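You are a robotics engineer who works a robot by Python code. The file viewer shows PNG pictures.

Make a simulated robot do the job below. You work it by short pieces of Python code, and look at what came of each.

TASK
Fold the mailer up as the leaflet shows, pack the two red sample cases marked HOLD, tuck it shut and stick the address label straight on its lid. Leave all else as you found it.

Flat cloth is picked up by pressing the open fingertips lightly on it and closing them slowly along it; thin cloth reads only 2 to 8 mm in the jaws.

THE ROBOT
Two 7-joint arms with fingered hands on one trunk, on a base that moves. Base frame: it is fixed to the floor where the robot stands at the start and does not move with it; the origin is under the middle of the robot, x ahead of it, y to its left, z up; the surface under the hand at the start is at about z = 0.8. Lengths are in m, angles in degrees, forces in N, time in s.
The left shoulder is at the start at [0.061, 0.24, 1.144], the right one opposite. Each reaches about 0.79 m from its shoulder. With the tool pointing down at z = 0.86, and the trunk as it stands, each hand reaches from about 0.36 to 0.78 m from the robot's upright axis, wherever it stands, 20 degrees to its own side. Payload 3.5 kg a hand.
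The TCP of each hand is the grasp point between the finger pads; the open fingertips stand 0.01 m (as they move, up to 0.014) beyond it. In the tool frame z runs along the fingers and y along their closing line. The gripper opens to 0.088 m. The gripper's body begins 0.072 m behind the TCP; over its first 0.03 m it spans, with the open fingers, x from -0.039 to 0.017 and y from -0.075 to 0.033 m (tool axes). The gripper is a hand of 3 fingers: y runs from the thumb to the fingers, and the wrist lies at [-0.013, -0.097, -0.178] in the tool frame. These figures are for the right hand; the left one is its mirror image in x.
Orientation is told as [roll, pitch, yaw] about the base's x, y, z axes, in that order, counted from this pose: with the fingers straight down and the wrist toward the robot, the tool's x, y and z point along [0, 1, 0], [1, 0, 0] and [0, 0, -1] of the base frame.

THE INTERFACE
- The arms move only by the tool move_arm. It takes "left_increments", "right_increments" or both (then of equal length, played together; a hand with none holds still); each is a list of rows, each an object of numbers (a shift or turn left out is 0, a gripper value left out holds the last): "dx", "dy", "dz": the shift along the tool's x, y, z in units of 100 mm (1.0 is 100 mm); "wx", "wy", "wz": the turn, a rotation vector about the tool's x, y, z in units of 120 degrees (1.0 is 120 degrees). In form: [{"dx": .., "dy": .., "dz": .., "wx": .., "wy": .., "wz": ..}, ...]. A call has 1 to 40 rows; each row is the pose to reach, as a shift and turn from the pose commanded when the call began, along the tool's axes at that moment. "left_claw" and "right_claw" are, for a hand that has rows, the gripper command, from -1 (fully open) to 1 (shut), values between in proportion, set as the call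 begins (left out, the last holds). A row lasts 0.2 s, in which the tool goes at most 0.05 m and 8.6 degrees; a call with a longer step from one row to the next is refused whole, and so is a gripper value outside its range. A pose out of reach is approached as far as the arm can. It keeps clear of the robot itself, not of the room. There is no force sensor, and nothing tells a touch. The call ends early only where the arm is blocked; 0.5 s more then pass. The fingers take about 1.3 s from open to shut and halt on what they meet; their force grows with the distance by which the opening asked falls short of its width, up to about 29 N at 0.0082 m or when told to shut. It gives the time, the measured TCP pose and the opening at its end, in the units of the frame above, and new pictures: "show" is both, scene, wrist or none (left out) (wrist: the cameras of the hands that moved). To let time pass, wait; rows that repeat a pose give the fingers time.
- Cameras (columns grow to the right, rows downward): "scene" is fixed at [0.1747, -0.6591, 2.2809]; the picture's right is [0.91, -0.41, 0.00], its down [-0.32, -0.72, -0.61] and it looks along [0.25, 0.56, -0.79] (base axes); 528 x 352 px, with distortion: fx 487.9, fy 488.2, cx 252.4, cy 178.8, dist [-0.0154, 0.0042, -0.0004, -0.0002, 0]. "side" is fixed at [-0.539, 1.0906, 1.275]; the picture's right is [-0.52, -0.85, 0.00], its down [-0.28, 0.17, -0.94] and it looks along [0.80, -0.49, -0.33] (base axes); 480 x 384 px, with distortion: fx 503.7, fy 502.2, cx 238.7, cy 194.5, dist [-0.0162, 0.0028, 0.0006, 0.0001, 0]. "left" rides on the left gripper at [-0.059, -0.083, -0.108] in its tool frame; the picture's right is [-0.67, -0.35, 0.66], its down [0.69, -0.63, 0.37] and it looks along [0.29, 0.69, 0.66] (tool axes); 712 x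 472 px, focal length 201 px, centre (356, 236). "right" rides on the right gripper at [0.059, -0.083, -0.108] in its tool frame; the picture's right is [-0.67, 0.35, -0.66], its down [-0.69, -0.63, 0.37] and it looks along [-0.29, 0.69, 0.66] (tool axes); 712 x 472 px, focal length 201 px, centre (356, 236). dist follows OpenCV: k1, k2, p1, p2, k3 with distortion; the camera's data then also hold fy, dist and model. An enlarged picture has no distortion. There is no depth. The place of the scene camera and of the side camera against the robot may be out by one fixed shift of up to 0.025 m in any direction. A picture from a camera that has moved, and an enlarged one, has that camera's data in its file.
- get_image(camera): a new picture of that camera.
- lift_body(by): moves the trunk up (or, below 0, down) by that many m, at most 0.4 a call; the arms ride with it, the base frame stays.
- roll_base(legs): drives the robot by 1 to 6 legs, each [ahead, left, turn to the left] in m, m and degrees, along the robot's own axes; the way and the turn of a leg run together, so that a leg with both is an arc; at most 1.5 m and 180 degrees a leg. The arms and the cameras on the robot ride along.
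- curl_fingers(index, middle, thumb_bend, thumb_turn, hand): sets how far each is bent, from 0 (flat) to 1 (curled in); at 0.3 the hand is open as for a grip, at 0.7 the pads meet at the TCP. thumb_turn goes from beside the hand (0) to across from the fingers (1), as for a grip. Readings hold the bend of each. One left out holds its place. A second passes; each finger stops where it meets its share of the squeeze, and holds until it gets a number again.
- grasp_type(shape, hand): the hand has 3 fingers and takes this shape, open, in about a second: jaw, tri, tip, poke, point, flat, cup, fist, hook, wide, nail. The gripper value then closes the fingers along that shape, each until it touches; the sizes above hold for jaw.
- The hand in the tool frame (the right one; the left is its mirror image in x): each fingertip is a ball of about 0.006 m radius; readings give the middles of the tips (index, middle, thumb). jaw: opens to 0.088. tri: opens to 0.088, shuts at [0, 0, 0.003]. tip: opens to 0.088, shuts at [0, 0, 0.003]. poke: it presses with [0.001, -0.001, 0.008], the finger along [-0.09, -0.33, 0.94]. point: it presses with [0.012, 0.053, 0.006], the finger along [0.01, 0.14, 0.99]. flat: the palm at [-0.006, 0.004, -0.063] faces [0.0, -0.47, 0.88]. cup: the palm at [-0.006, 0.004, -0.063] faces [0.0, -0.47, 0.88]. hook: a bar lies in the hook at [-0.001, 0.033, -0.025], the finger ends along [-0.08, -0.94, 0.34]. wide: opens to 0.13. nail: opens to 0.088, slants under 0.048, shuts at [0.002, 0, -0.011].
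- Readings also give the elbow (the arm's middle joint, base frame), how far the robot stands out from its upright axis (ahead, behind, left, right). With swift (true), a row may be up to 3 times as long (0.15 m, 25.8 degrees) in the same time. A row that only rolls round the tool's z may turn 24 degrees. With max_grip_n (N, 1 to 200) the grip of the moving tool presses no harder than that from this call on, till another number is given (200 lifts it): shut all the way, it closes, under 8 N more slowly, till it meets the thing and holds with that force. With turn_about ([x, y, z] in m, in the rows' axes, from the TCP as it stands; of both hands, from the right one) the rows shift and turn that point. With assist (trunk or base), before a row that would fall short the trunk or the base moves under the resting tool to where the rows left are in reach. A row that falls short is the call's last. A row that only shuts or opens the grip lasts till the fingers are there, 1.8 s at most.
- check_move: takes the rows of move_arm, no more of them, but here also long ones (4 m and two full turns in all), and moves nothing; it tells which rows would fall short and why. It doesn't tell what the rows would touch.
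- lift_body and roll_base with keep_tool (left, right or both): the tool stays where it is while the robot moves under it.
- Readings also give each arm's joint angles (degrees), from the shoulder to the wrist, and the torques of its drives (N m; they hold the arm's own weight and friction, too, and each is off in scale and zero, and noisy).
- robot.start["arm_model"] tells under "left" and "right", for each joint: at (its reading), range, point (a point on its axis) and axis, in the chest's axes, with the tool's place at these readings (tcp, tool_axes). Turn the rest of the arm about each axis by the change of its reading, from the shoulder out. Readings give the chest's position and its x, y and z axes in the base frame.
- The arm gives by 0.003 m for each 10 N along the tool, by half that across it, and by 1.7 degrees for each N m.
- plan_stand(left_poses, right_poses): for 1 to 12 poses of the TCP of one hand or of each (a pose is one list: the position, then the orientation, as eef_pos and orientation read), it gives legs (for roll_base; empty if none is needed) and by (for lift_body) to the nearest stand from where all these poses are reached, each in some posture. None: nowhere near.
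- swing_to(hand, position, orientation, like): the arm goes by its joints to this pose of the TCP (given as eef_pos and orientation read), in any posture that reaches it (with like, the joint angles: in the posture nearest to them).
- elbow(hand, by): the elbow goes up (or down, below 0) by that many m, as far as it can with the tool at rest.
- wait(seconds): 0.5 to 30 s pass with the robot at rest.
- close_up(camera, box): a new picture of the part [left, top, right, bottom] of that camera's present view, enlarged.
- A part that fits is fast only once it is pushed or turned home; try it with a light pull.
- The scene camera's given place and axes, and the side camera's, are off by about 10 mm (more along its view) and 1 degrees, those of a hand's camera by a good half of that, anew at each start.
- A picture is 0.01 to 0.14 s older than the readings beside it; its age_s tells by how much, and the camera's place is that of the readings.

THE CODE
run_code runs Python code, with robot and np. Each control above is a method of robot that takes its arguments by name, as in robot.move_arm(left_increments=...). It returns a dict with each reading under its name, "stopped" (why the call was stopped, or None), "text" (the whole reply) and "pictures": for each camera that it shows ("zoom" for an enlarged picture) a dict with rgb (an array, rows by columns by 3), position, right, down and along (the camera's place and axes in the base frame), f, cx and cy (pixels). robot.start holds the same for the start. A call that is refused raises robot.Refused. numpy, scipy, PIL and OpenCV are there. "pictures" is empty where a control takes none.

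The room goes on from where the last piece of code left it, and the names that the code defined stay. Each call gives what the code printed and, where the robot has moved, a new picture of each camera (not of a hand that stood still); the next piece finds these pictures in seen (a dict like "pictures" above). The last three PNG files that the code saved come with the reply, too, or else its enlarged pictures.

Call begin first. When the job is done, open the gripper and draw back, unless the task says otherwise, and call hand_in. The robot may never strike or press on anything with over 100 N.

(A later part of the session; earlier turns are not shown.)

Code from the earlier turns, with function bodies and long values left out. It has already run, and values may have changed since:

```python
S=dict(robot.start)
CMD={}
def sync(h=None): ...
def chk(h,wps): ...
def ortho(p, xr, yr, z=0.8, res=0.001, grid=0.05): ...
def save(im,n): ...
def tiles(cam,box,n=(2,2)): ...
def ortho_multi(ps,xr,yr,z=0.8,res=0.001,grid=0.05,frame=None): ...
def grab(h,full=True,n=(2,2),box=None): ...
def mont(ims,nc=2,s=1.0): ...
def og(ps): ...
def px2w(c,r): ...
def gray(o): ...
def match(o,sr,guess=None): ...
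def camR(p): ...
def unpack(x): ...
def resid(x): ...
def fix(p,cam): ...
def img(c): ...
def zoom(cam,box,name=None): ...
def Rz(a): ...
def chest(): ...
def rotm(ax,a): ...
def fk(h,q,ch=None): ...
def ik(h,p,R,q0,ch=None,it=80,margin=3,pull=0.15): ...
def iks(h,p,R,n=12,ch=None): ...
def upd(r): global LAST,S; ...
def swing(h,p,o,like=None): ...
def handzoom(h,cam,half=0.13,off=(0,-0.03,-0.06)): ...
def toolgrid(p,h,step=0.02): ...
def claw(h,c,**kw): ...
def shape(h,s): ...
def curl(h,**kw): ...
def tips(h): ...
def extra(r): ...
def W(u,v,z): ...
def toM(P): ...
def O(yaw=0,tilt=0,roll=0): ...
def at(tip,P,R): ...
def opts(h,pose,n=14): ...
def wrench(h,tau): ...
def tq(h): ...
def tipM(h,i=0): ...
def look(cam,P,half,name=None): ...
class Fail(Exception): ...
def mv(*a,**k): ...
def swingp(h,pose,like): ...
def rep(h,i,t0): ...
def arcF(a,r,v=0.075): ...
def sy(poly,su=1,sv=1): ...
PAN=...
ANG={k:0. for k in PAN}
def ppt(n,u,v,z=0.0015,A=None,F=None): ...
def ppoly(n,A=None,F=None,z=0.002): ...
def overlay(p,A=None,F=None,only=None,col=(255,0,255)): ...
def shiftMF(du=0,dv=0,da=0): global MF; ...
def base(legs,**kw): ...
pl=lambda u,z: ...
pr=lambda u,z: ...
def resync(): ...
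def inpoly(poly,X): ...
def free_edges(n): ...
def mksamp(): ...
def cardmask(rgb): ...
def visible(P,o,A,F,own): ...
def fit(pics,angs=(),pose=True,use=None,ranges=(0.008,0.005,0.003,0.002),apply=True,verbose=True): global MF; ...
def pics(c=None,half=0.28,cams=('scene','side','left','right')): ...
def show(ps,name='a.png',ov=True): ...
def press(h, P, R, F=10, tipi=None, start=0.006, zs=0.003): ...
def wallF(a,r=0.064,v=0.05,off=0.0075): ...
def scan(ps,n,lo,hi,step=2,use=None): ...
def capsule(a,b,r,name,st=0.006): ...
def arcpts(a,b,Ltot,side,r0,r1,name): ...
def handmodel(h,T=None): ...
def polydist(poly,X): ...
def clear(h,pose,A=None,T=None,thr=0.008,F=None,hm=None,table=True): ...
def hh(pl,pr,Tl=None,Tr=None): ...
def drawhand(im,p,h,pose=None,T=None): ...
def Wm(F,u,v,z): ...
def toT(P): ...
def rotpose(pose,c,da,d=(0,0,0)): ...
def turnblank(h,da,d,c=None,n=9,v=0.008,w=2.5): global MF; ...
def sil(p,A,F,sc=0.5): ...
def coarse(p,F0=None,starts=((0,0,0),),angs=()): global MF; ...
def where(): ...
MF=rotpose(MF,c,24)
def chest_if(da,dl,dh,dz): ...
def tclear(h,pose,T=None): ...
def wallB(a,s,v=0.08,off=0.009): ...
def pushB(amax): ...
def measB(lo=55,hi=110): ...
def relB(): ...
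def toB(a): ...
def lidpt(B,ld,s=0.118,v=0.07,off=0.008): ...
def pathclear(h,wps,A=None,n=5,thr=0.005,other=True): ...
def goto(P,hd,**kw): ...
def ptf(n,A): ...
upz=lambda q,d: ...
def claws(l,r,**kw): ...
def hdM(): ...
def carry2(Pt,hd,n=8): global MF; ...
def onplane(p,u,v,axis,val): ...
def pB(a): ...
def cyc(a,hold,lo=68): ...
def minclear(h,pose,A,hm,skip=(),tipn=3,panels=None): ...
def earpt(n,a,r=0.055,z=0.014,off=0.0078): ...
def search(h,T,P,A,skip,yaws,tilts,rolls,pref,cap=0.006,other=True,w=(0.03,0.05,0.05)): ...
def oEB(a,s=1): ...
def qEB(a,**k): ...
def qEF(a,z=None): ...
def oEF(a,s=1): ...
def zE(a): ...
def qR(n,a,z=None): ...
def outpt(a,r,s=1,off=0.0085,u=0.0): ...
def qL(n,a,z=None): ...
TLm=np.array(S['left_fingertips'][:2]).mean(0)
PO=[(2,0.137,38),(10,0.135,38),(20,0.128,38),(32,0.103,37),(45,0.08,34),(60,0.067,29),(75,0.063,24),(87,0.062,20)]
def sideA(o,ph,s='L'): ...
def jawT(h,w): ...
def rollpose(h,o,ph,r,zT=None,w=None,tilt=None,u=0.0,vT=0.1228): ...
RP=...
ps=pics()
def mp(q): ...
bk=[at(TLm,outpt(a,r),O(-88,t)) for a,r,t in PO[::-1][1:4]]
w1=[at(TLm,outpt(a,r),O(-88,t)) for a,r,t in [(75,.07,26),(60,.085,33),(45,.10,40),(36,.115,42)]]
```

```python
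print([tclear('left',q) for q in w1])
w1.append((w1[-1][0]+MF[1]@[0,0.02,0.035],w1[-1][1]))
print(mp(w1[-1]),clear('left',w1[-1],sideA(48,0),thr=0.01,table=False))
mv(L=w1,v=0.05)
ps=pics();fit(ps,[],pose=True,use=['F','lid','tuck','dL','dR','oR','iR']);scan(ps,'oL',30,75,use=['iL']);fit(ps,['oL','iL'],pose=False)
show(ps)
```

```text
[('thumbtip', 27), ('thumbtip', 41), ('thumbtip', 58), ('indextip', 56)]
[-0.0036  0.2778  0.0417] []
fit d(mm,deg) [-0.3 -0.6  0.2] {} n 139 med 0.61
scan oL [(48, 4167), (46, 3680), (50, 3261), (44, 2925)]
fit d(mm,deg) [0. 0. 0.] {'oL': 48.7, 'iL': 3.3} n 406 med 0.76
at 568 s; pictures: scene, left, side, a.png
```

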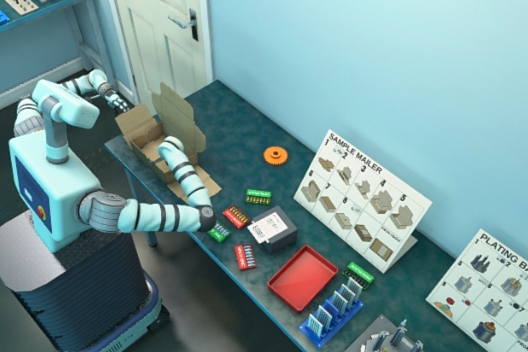

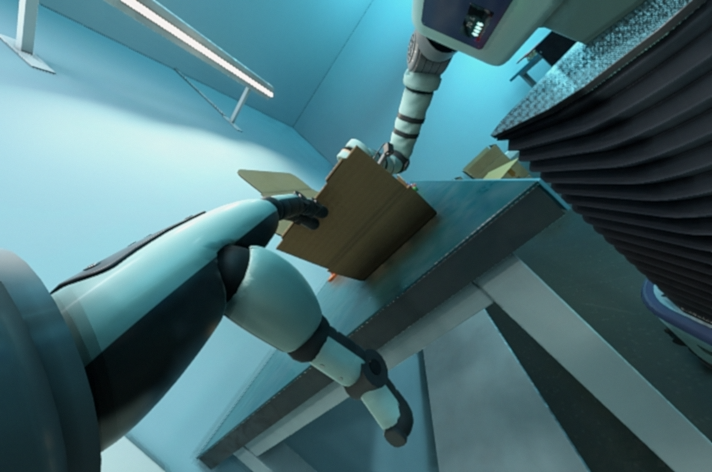

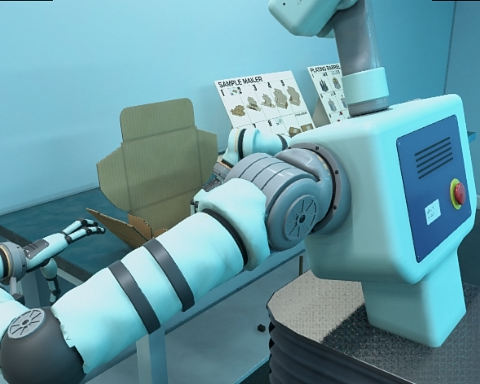

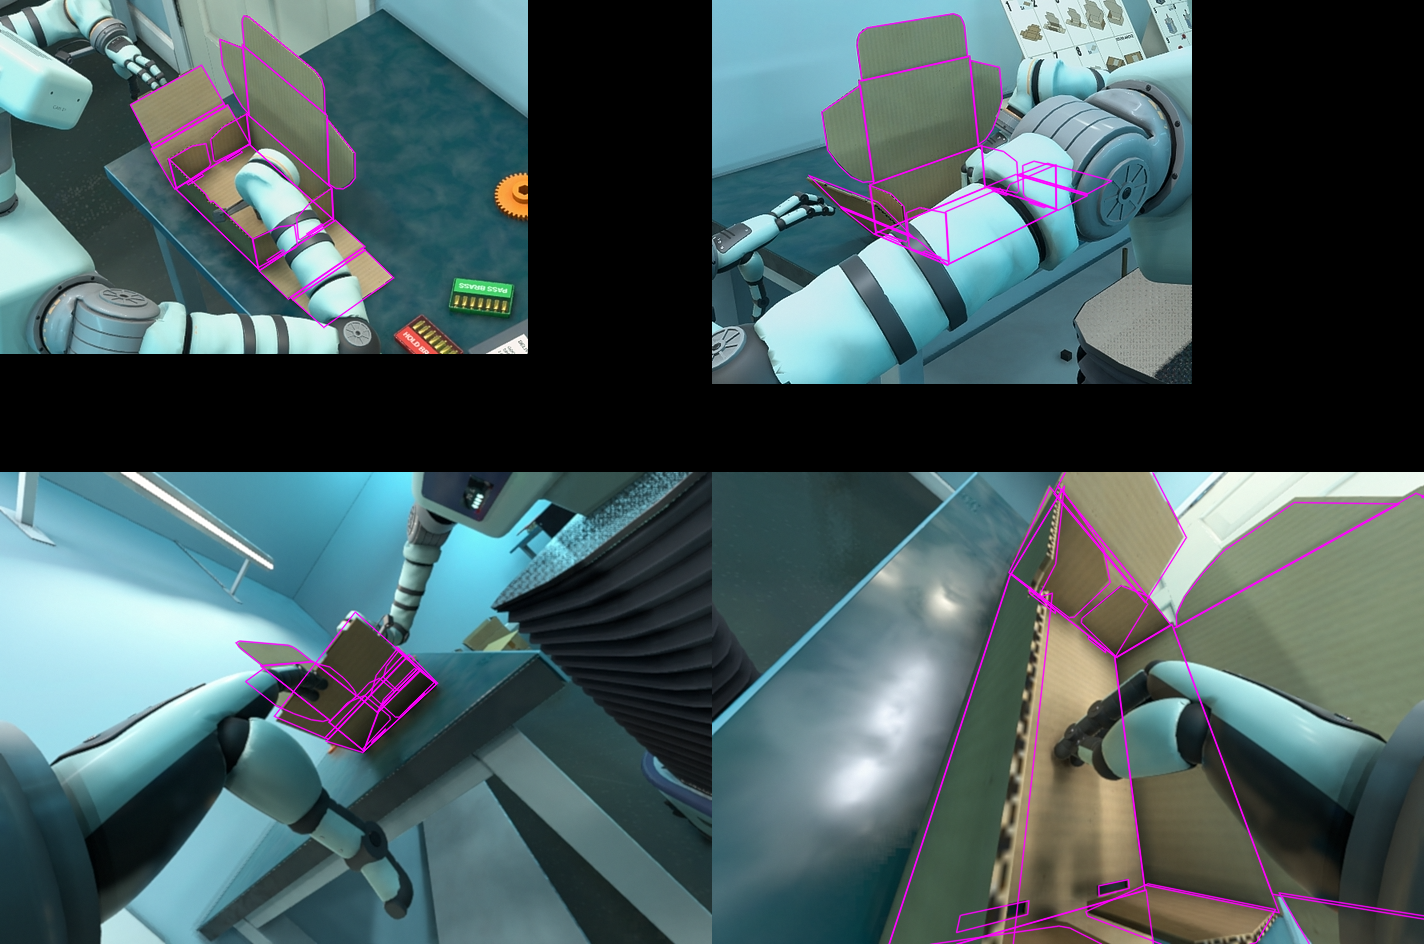

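```python
shape('left','jaw');print(claw('left',1-0.064/0.044));print(np.round(S['left_fingertips'],4))
RP[0]=(49,2,0.055,None,0.064,38);RP[1]=(70,15,0.055,None,0.064,33)
QS=[rollpose('left',o,ph,r,zT,w if w else None,t) for o,ph,r,zT,w,t in RP]
pre_=(QS[0][0][0]+MF[1]@[0,0.012,-0.008],QS[0][0][1])
sync('left')
wp=[pre_]+[q[0] for q in QS[:5]]
chk('left',wp+[q[0] for q in QS[5:]])
pathclear('left',wp[:1],A=sideA(49,3))
```

```text
0.0657
[[-0.0054  0.0369  0.0047]
 [ 0.0091  0.0373  0.003 ]
 [-0.0003 -0.0383  0.0025]]
every row is in reach
left fingertips at the last pose, as now bent (base frame): [[0.352, 0.72, 0.823], [0.366, 0.723, 0.824], [0.335, 0.788, 0.852]]
 seg 0 [] (214, 'indextip', 'index')
at 570 s; pictures: scene, left, side
```

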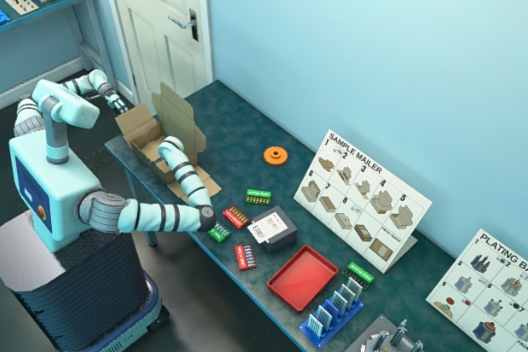

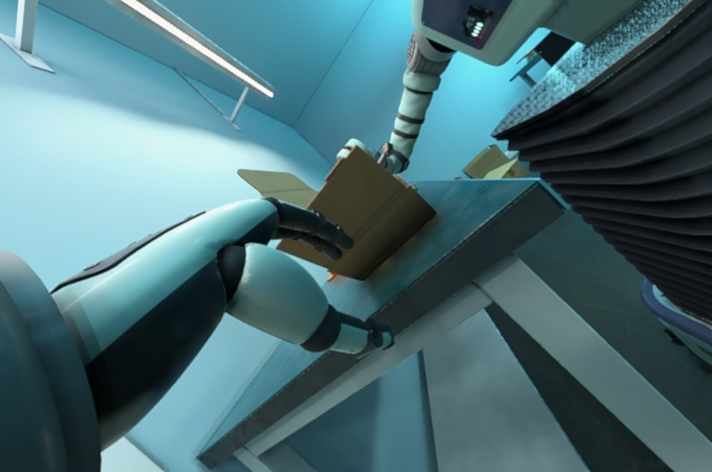

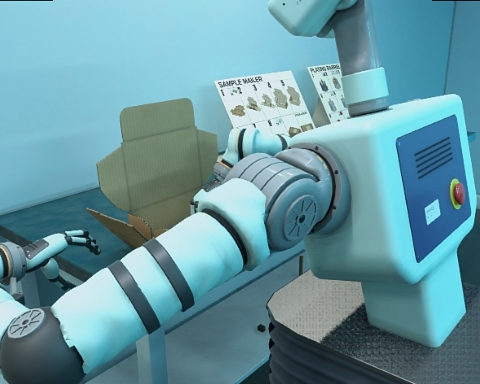

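```python
mv(L=wp[:1],v=0.06);t0=tq('left')
mv(L=wp[1:4],v=0.04);rep('left',0,t0)
ANG.update(sideA(90,32))
ps=pics();show(ps)
```

```text
[-0.0056  0.0924  0.1331] [-0.006, 0.0357, 0.0043] F [  5.  -12.1  -0.8]
at 572 s; pictures: scene, left, side, a.png
```

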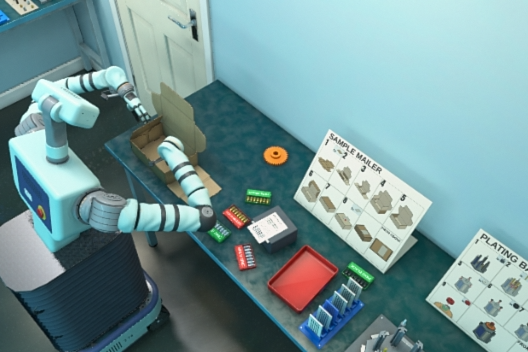

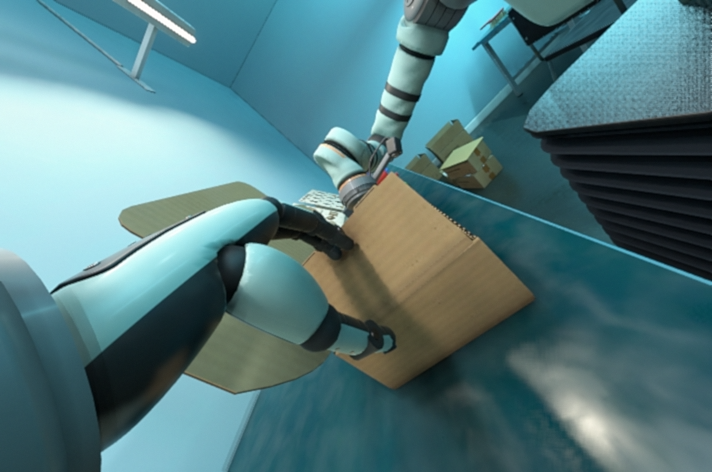

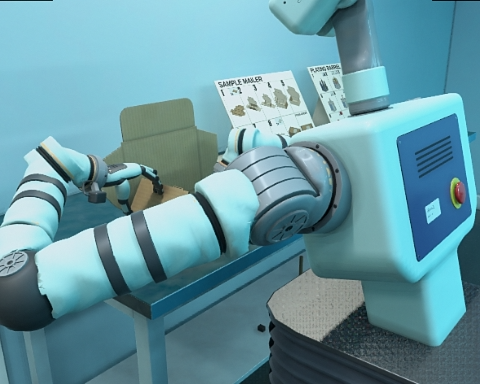

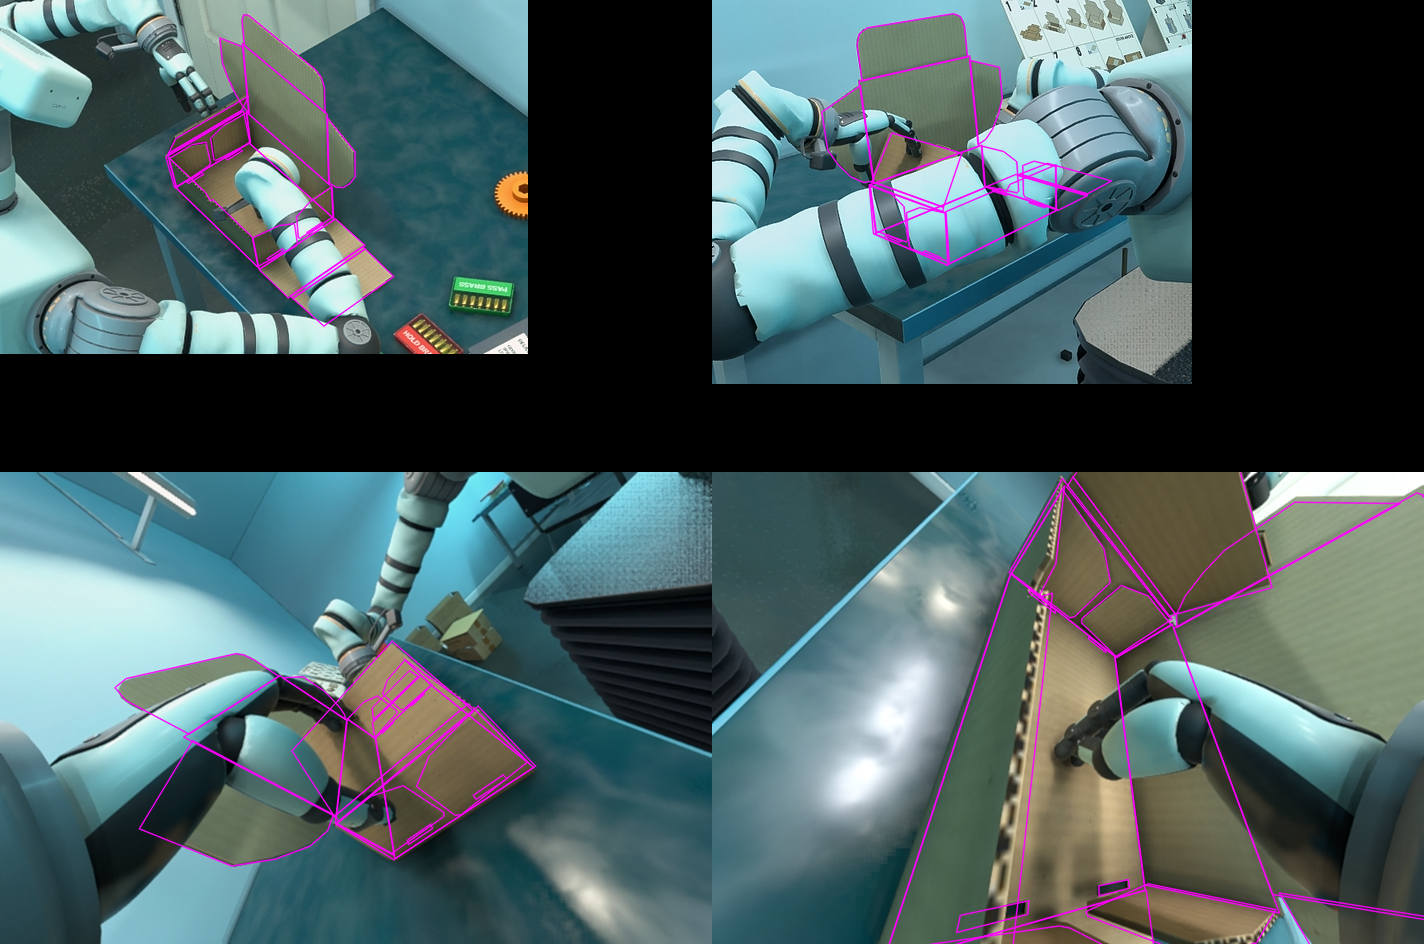

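```python
mv(L=[QS[3][0],QS[4][0]],v=0.04);rep('left',0,t0)
ANG.update(sideA(90,72))
ps=pics();fit(ps,['oL','sL','iL'],use=['oL','iL','F','lid','tuck','dL','dR']);
save(mont([overlay(ps[0]),ps[0]['rgb'],overlay(ps[2]),overlay(ps[3])],2),'a.png')
print(PAN['iL'][3],PAN['oL'][3])
```

```text
[-0.0051  0.0617  0.1066] [-0.0044, 0.0385, 0.0031] F [  6.9 -15.4  -2.9]
fit d(mm,deg) [0.3 0.5 0.1] {'oL': 90.3, 'sL': 43.4, 'iL': 25.8} n 235 med 0.63
[(-0.071, 0.1945), (0.071, 0.1945), (0.0685, 0.2665), (-0.0685, 0.2665)] [(-0.0755, 0.115), (0.0755, 0.115), (0.0755, 0.189), (-0.0755, 0.189)]
at 573 s; pictures: scene, left, side, a.png
```

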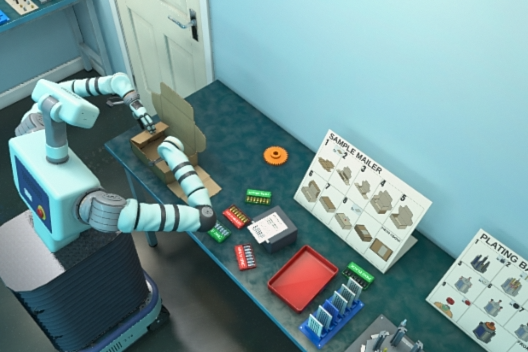

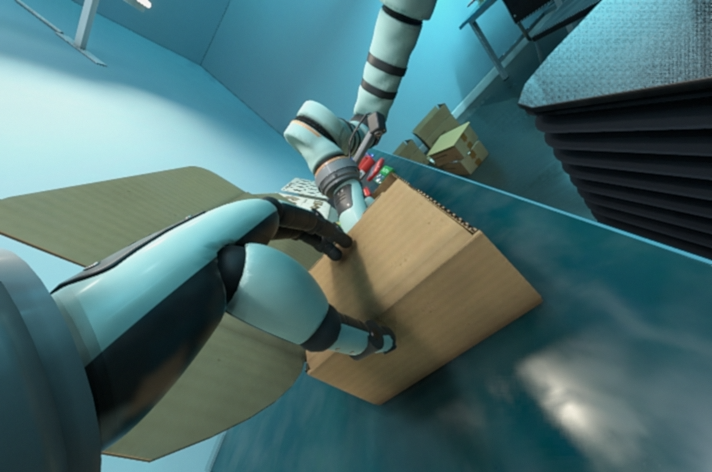

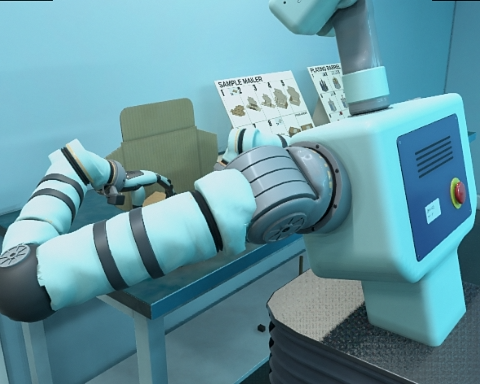

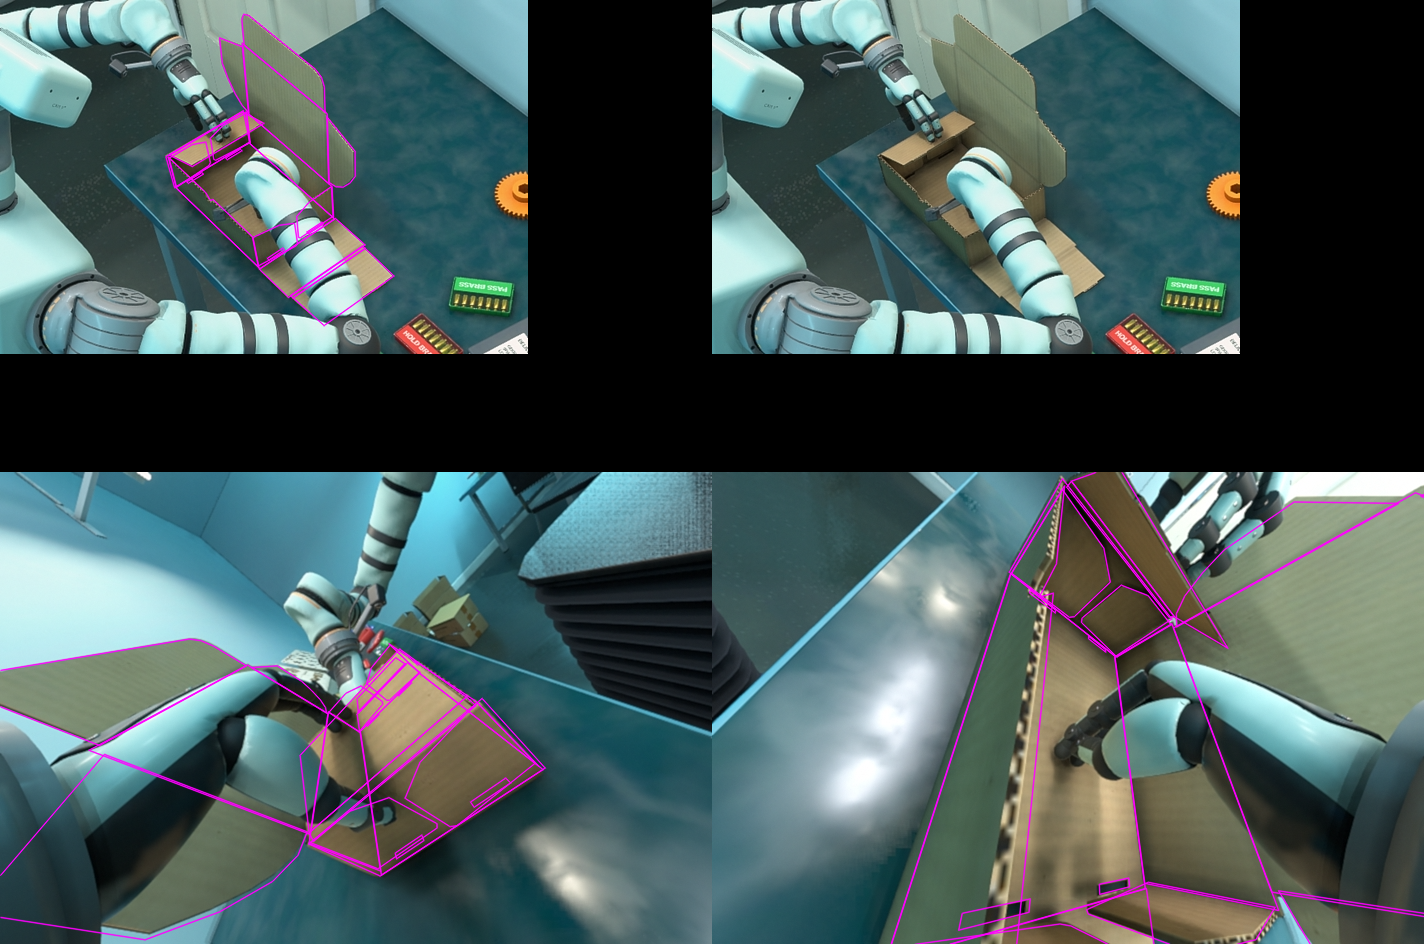

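```python
QS=[rollpose('left',o,ph,r,zT,w if w else None,t) for o,ph,r,zT,w,t in RP]
mv(L=QS[5][0],v=0.03);rep('left',0,t0)
for k in (6,7):
    q,w_,t_=QS[k]
    mv(L=q,lc=1-w_/0.044,v=0.03);rep('left',0,t0);print(S['left_grip_width'],toM(tips('left')))
ANG.update(sideA(90,120))
ps=pics();fit(ps,['oL','sL','iL'],use=['oL','iL','F','lid','tuck','dL','dR']);
z=look('right',W(0,0.09,0.04),0.09)
save(mont([ps[0]['rgb'],z['rgb'],overlay(ps[2]),overlay(ps[3])],2),'a.png')
```

```text
[-0.0038  0.055   0.0894] [-0.0047, 0.0377, 0.0023] F [  5.2 -12.1  -2.8]
[-0.0057  0.0561  0.0737] [-0.0056, 0.0338, 0.0029] F [  5.9 -13.1  -3.2]
0.0569 [[-0.0057  0.0561  0.0737]
 [ 0.008   0.0543  0.0743]
 [-0.0006  0.1233  0.0585]]
[-0.0049  0.0715  0.0606] [-0.0049, 0.0221, 0.003] F [  7.2 -19.5  -6. ]
0.0397 [[-0.0049  0.0715  0.0606]
 [ 0.0087  0.0676  0.0602]
 [-0.0002  0.1202  0.0578]]
fit d(mm,deg) [-0.5 -0.6  0. ] {'oL': 89.4, 'sL': 102.3, 'iL': 15.9} n 227 med 0.66
at 576 s; pictures: scene, left, side, a.png
```

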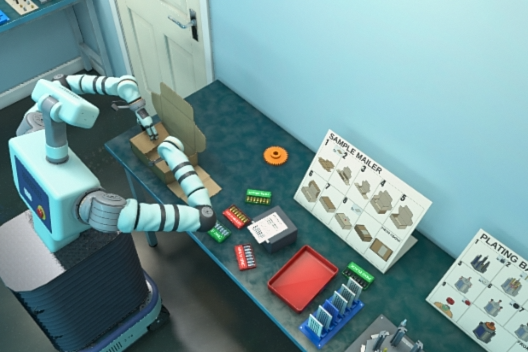

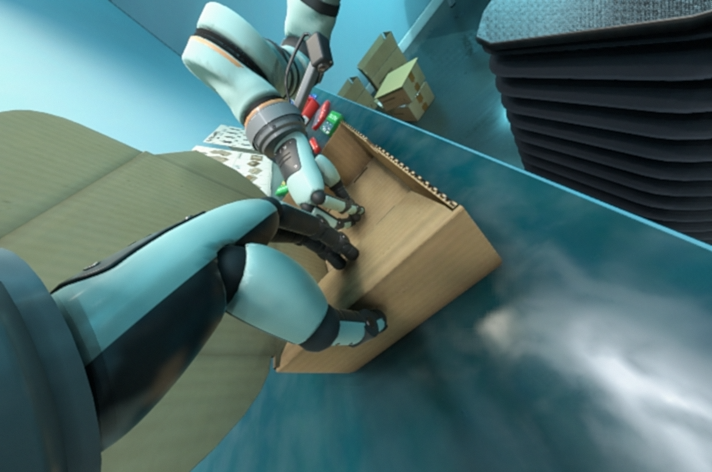

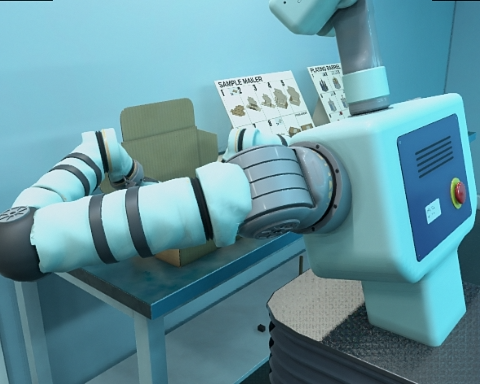

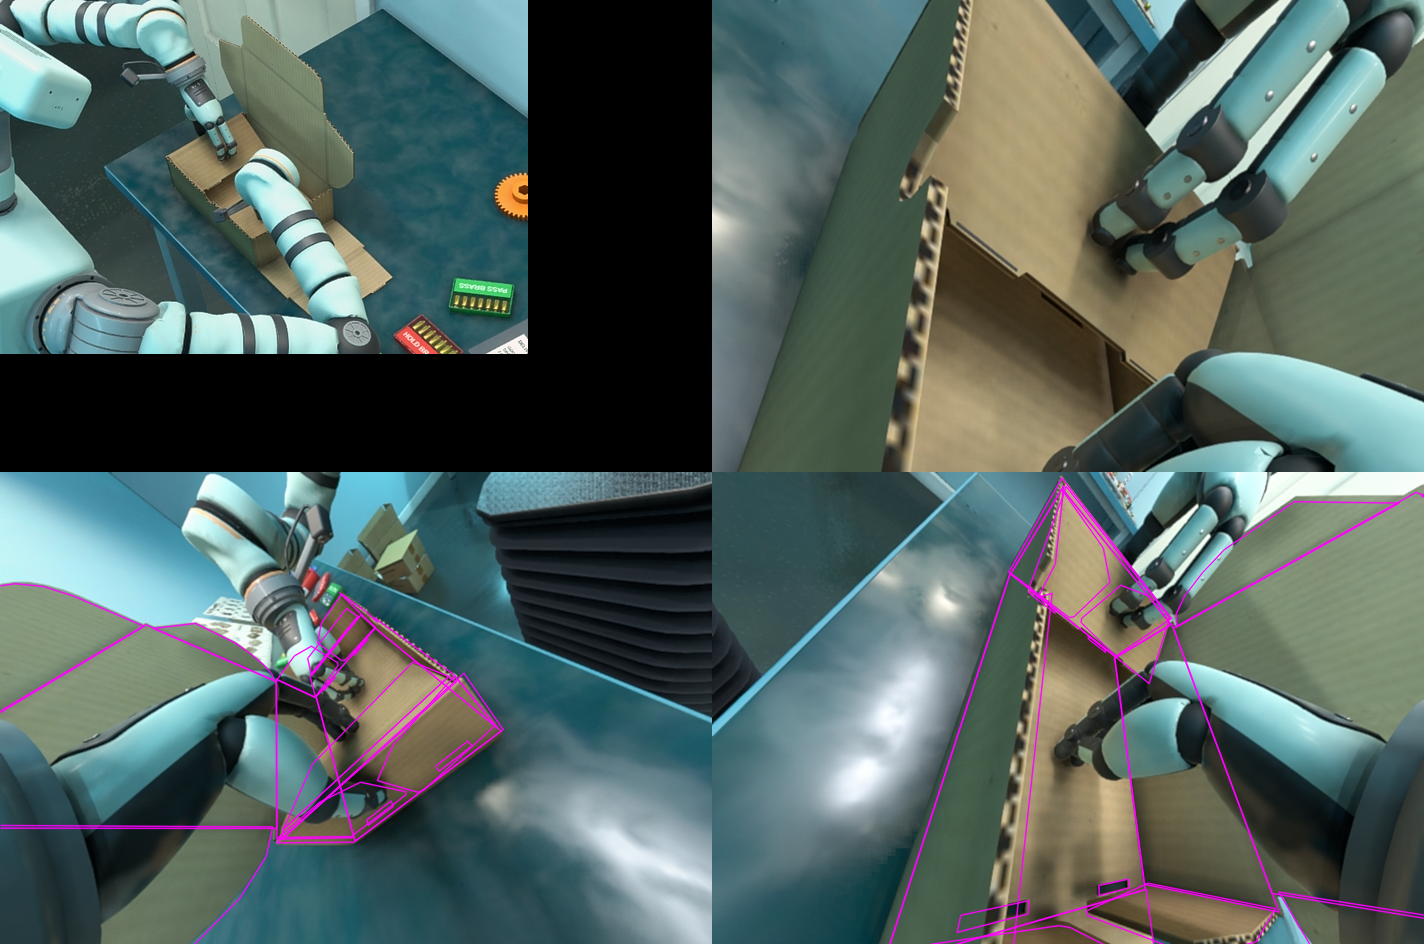

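```python
def fr(): print('w',S['left_grip_width'],'tips',np.round(toM(tips('left')),4).tolist(),'F',np.round(wrench('left',tq('left')-t0)@MF[1],1))
upd(robot.wait(seconds=0.5));fr()
print([ (k,S[k]) for k in S if k.startswith('left') and ('bend' in k or 'finger' in k or 'grip' in k)])
q,w_,t_=QS[8]
mv(L=q,v=0.02);fr()
ps=pics();ANG.update(sideA(90,135));fit(ps,['oL','sL','iL'],use=['oL','iL','F','lid','tuck','dL','dR']);
z=look('right',W(0,0.09,0.04),0.09)
save(mont([ps[0]['rgb'],z['rgb'],overlay(ps[2]),overlay(ps[3])],2),'a.png')
```

```text
w 0.0437 tips [[-0.0041, 0.067, 0.0594], [0.0098, 0.0638, 0.0595], [0.0008, 0.1222, 0.057]] F [  6.7 -16.4  -4.7]
[('left_grip_width', 0.0437), ('left_bend', [0.51, 0.49, 0.5, 1.0]), ('left_fingertips', [[-0.0048, 0.0257, 0.0031], [0.0091, 0.0288, 0.0032], [-0.0002, -0.0295, 0.0012]])]
w 0.0492 tips [[-0.004, 0.0674, 0.0481], [0.0094, 0.0677, 0.0489], [0.0011, 0.1285, 0.0533]] F [  6.  -13.1  -3.7]
fit d(mm,deg) [ 0.4 -0.5 -0.3] {'oL': 89.2, 'sL': 112.1, 'iL': 15.2} n 227 med 0.55
at 578 s; pictures: scene, left, side, a.png
```

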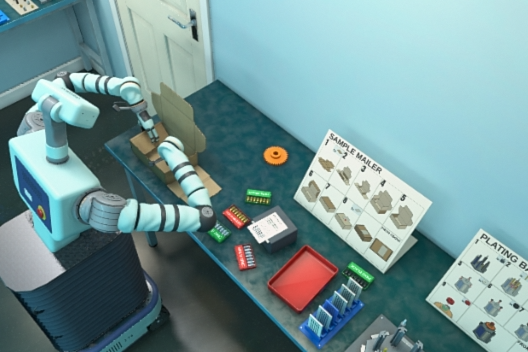

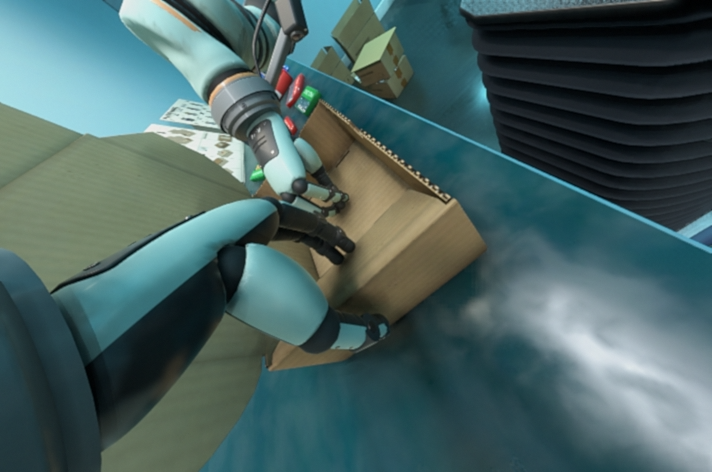

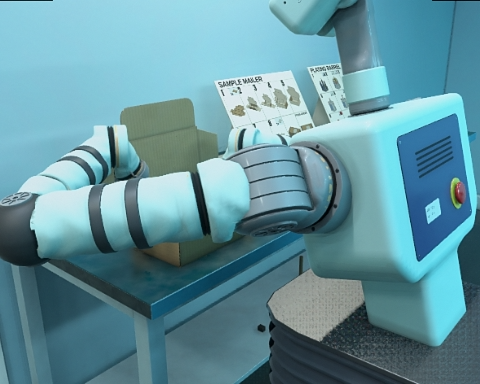

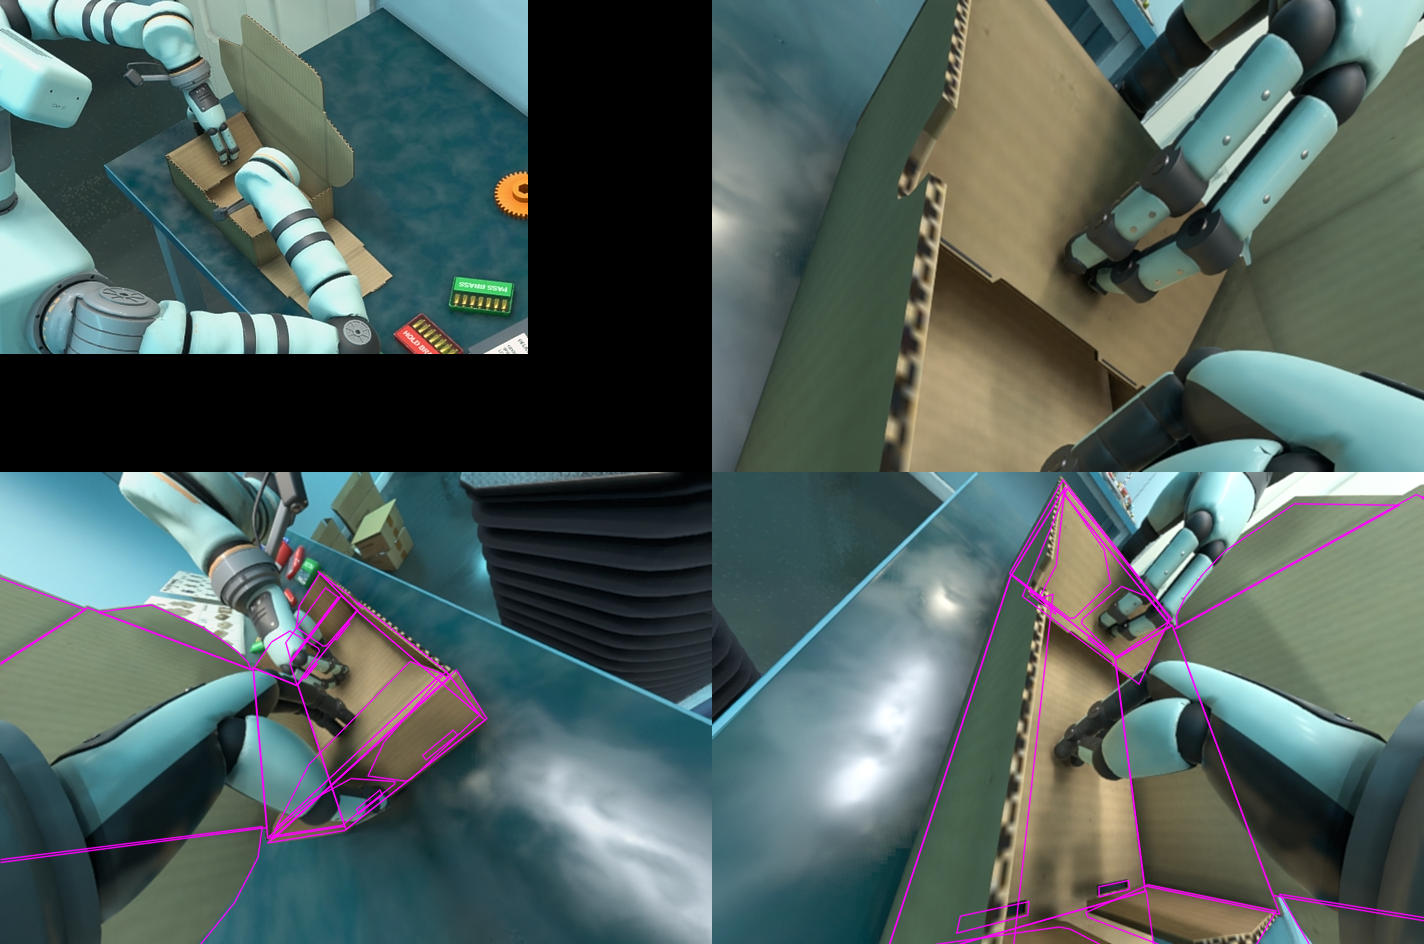

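```python
for k in (9,10):
    q,w_,t_=QS[k]
    mv(L=q,lc=1-w_/0.044,v=0.02);fr();upd(robot.wait(seconds=0.5));fr()
ps=pics();ANG.update(sideA(90,163));fit(ps,['oL','sL','iL'],use=['oL','iL','F','lid','tuck','dL','dR']);
z=look('right',W(0,0.09,0.02),0.07)
save(mont([ps[0]['rgb'],z['rgb'],overlay(ps[2]),overlay(ps[3])],2),'a.png')
```

```text
w 0.0473 tips [[-0.0067, 0.0701, 0.0398], [0.0084, 0.0702, 0.0399], [-0.0015, 0.1283, 0.0491]] F [  6.3 -12.5  -2.7]
w 0.0385 tips [[-0.0065, 0.0766, 0.0407], [0.0076, 0.0747, 0.0403], [-0.0013, 0.123, 0.0488]] F [  5.9 -12.3  -2.1]
w 0.0295 tips [[-0.0059, 0.0897, 0.0383], [0.0088, 0.0883, 0.0388], [-0.0012, 0.1214, 0.0479]] F [  6.2 -16.1  -3.7]
w 0.024 tips [[-0.0056, 0.0905, 0.0377], [0.0095, 0.0889, 0.0382], [-0.0006, 0.1212, 0.0458]] F [  6.1 -16.1  -6. ]
fit d(mm,deg) [-0.4  0.5 -0.1] {'oL': 90.4, 'sL': 145.4, 'iL': 14.7} n 210 med 0.57
at 581 s; pictures: scene, left, side, a.png
```

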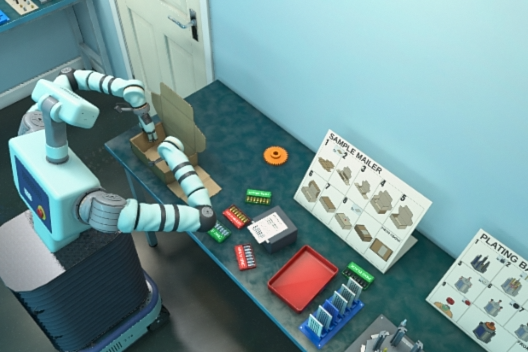

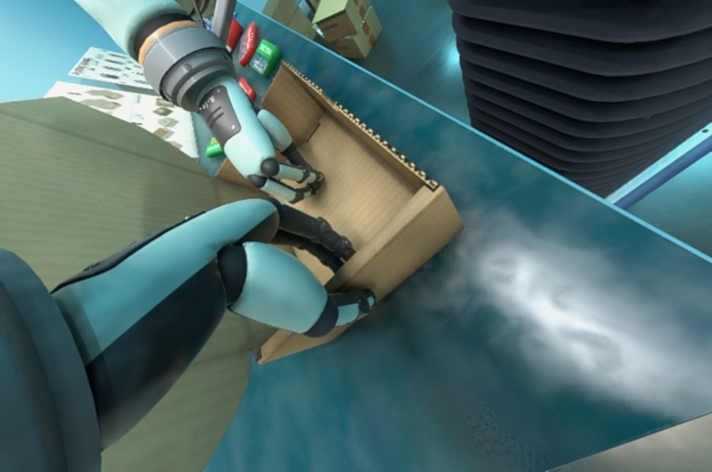

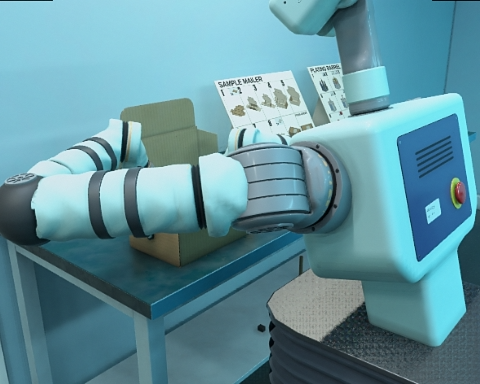

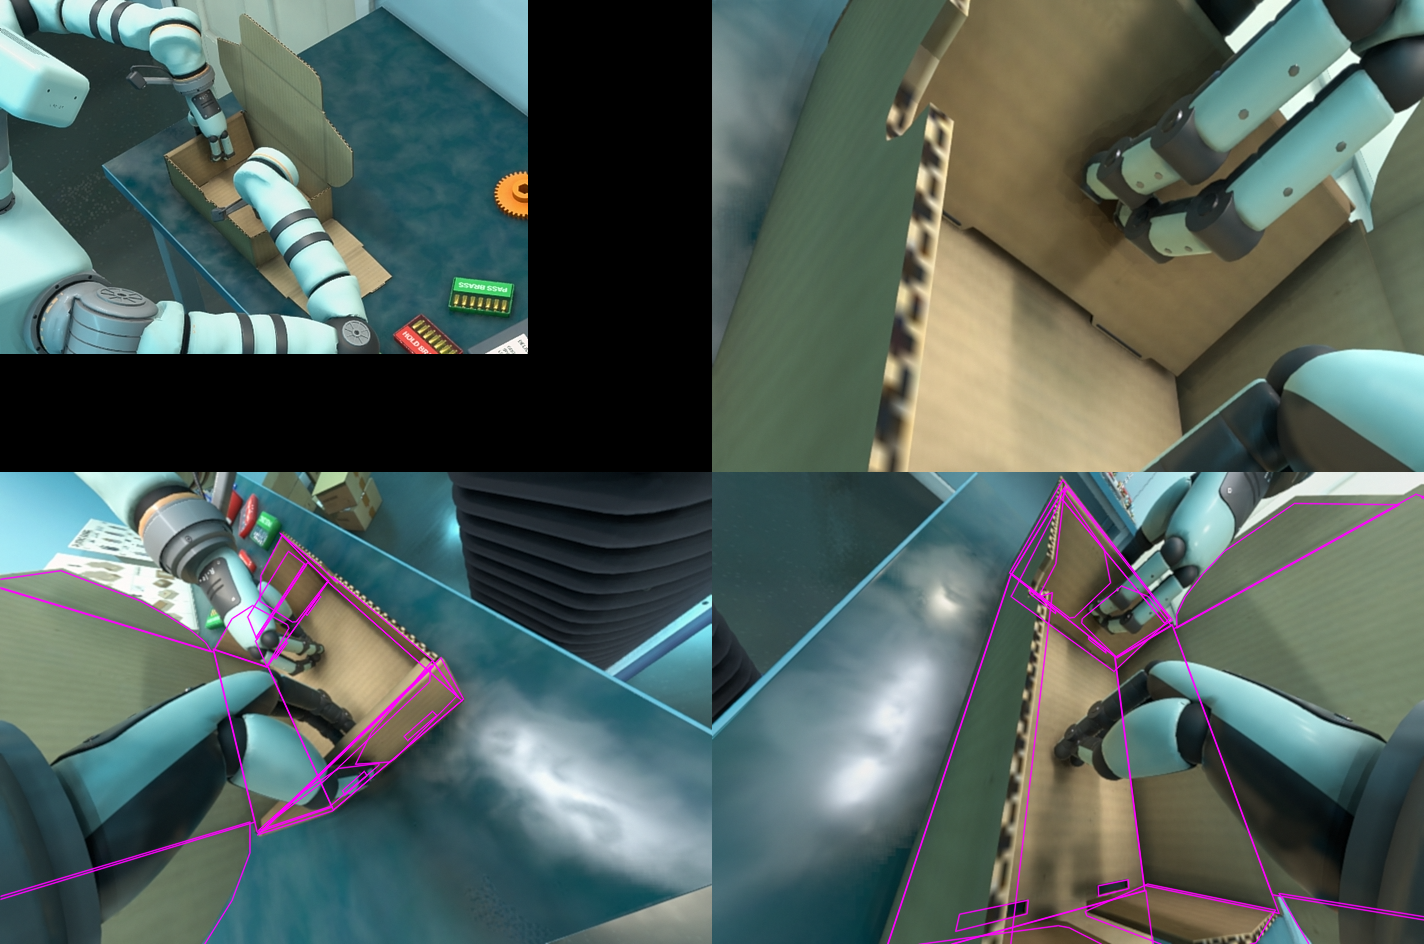

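```python
q,w_,t_=QS[11]
mv(L=q,lc=1-0.011/0.044,v=0.015);fr();upd(robot.wait(seconds=1.0));fr()
ps=pics();ANG.update(sideA(90,176));fit(ps,['oL','sL','iL'],use=['oL','iL','F','lid','tuck','dL','dR']);
z=look('right',W(0,0.10,0.01),0.06)
save(mont([ps[0]['rgb'],z['rgb'],overlay(ps[2]),overlay(z)],2),'a.png')
```

```text
w 0.0225 tips [[-0.005, 0.0902, 0.0376], [0.0091, 0.0876, 0.0376], [0.0002, 0.1199, 0.0489]] F [  5.8  -5.3 -13.2]
w 0.0229 tips [[-0.0049, 0.092, 0.0378], [0.0094, 0.0895, 0.0387], [-0.0014, 0.1194, 0.0481]] F [  5.1  -9.5 -14.5]
fit d(mm,deg) [-0.1  0.2  0.2] {'oL': 90.6, 'sL': 33.4, 'iL': 133.8} n 215 med 0.6
at 584 s; pictures: scene, left, side, a.png
```

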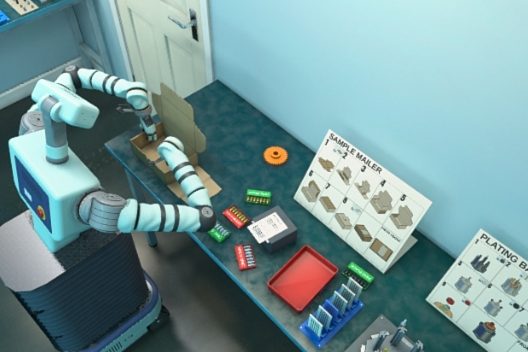

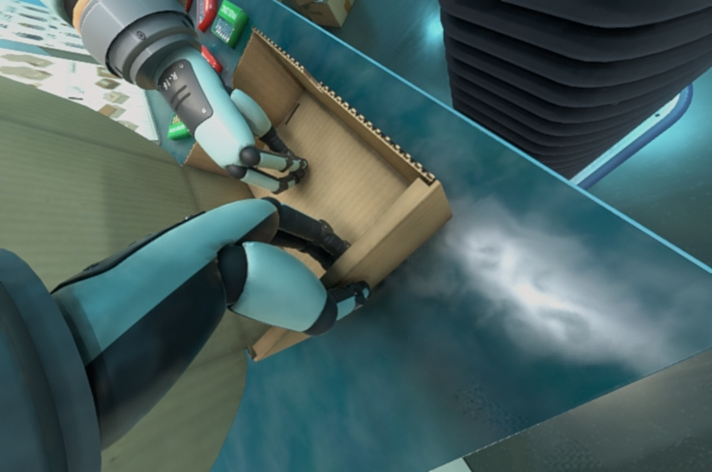

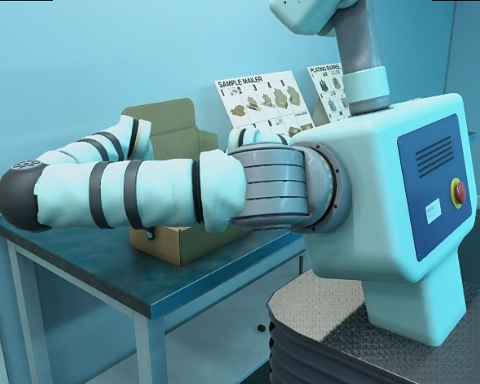

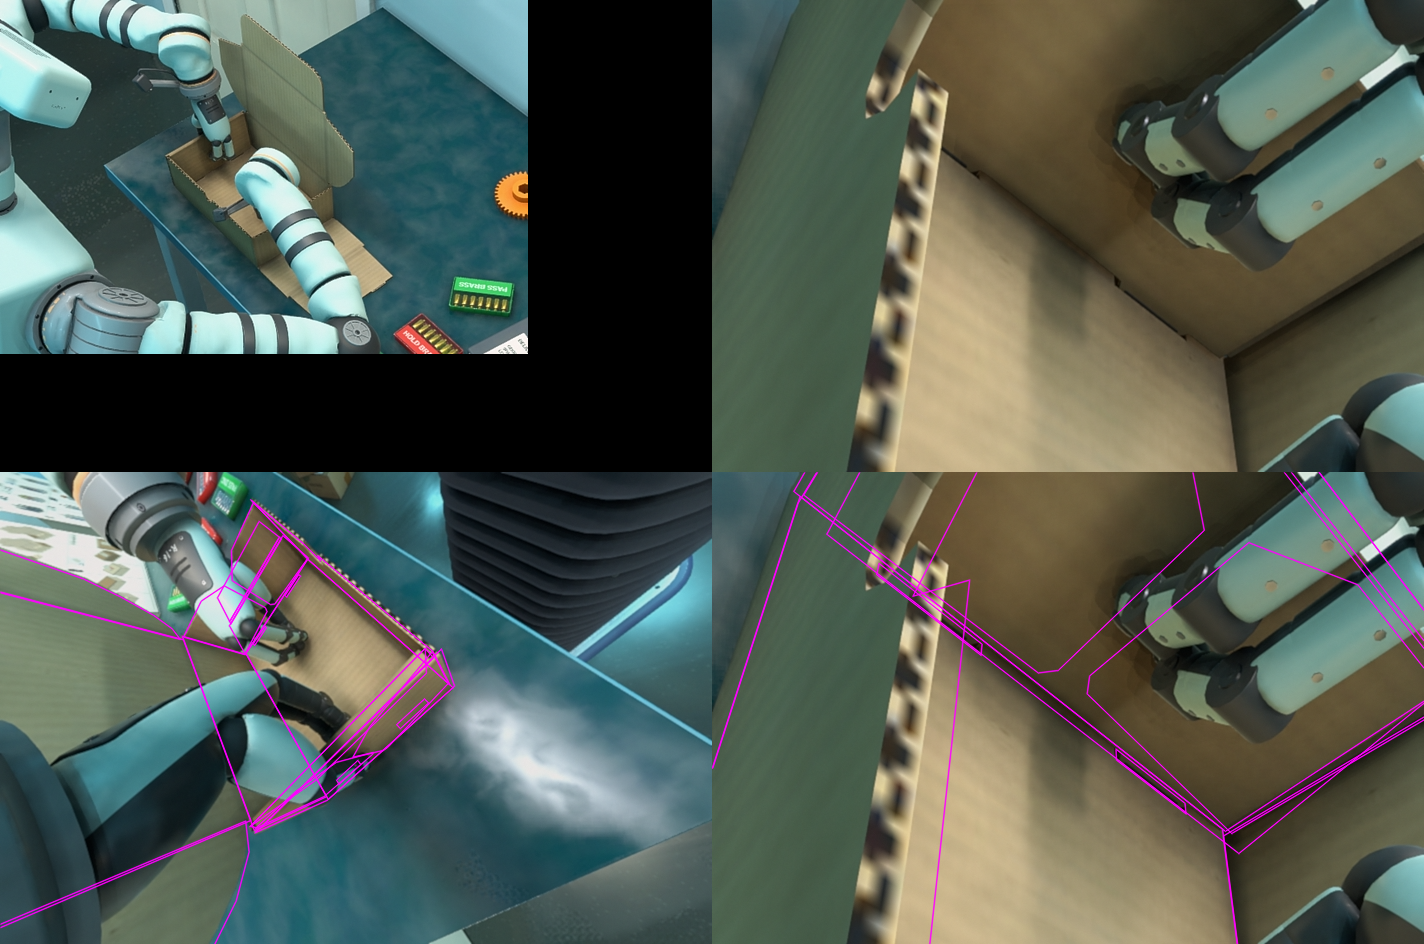

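```python
mv(L=upz(CMD['left'],0.003),lc=1.0,v=0.01);fr();upd(robot.wait(seconds=1.0));fr()
print(S['text'] if 'text' in S else '')
z=look('right',W(0,0.10,0.01),0.06);z2=look('left',W(-0.03,0.11,0.06),0.06)
save(mont([z['rgb'],z2['rgb']],2),'a.png')
```

```text
w 0.0153 tips [[-0.0037, 0.1023, 0.0405], [0.0102, 0.1026, 0.0406], [0.0, 0.1199, 0.0473]] F [  4.9 -17.2  -2.4]
w 0.0153 tips [[-0.0039, 0.1022, 0.0404], [0.01, 0.1025, 0.0405], [-0.0002, 0.1198, 0.0472]] F [  6.3 -18.4  -4. ]
time: 585.5
left_eef_pos: [0.3457, 0.7545, 0.8453]
left_orientation: [-0.2, 21.5, -71.6]
left_grip_width: 0.0153
left_shape: jaw
left_bend: [0.68, 0.67, 0.65, 1.0]
left_fingertips: [[-0.0043, 0.0116, 0.0007], [0.0096, 0.0112, 0.0007], [-0.0007, -0.0073, 0.0008]]
left_joint angles: [85.5, 60.4, -61.9, 112.7, -114.7, 93.5, 132.0]
left_joint torques: [11.23, 2.5, 5.93, -0.69, 0.04, -0.39, 0.03]
left_elbow: [0.149, 0.9871, 1.0337]
right_eef_pos: [0.3873, 0.6141, 0.8101]
right_orientation: [-0.1, -0.2, 83.1]
right_grip_width: 0.0002
right_shape: jaw
right_bend: [0.74, 0.73, 0.78, 1.0]
right_fingertips: [[0.0043, -0.0048, -0.0005], [-0.009, -0.001, 0.0008], [-0.0013, 0.005, -0.0016]]
right_joint angles: [68.1, 45.3, -51.0, 119.1, 84.4, -80.3, 38.4]
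right_joint torques: [7.41, 3.99, 0.59, -0.36, 0.03, -0.62, -0.03]
right_elbow: [0.3957, 0.232, 0.9269]
trunk travel left (down, up): [-0.131, 0.323]
robot x, y, heading: [-0.0581, 0.4783, 18.6]
stands out: [0.54, 0.26, 0.479, 0.446]
chest position: [-0.0049, 0.4986, 1.047]
chest axes: [[0.9126, 0.3051, -0.2721], [-0.3173, 0.9483, -0.0008], [0.2578, 0.0871, 0.9623]]
at 586 s; pictures: scene, side, a.png
```

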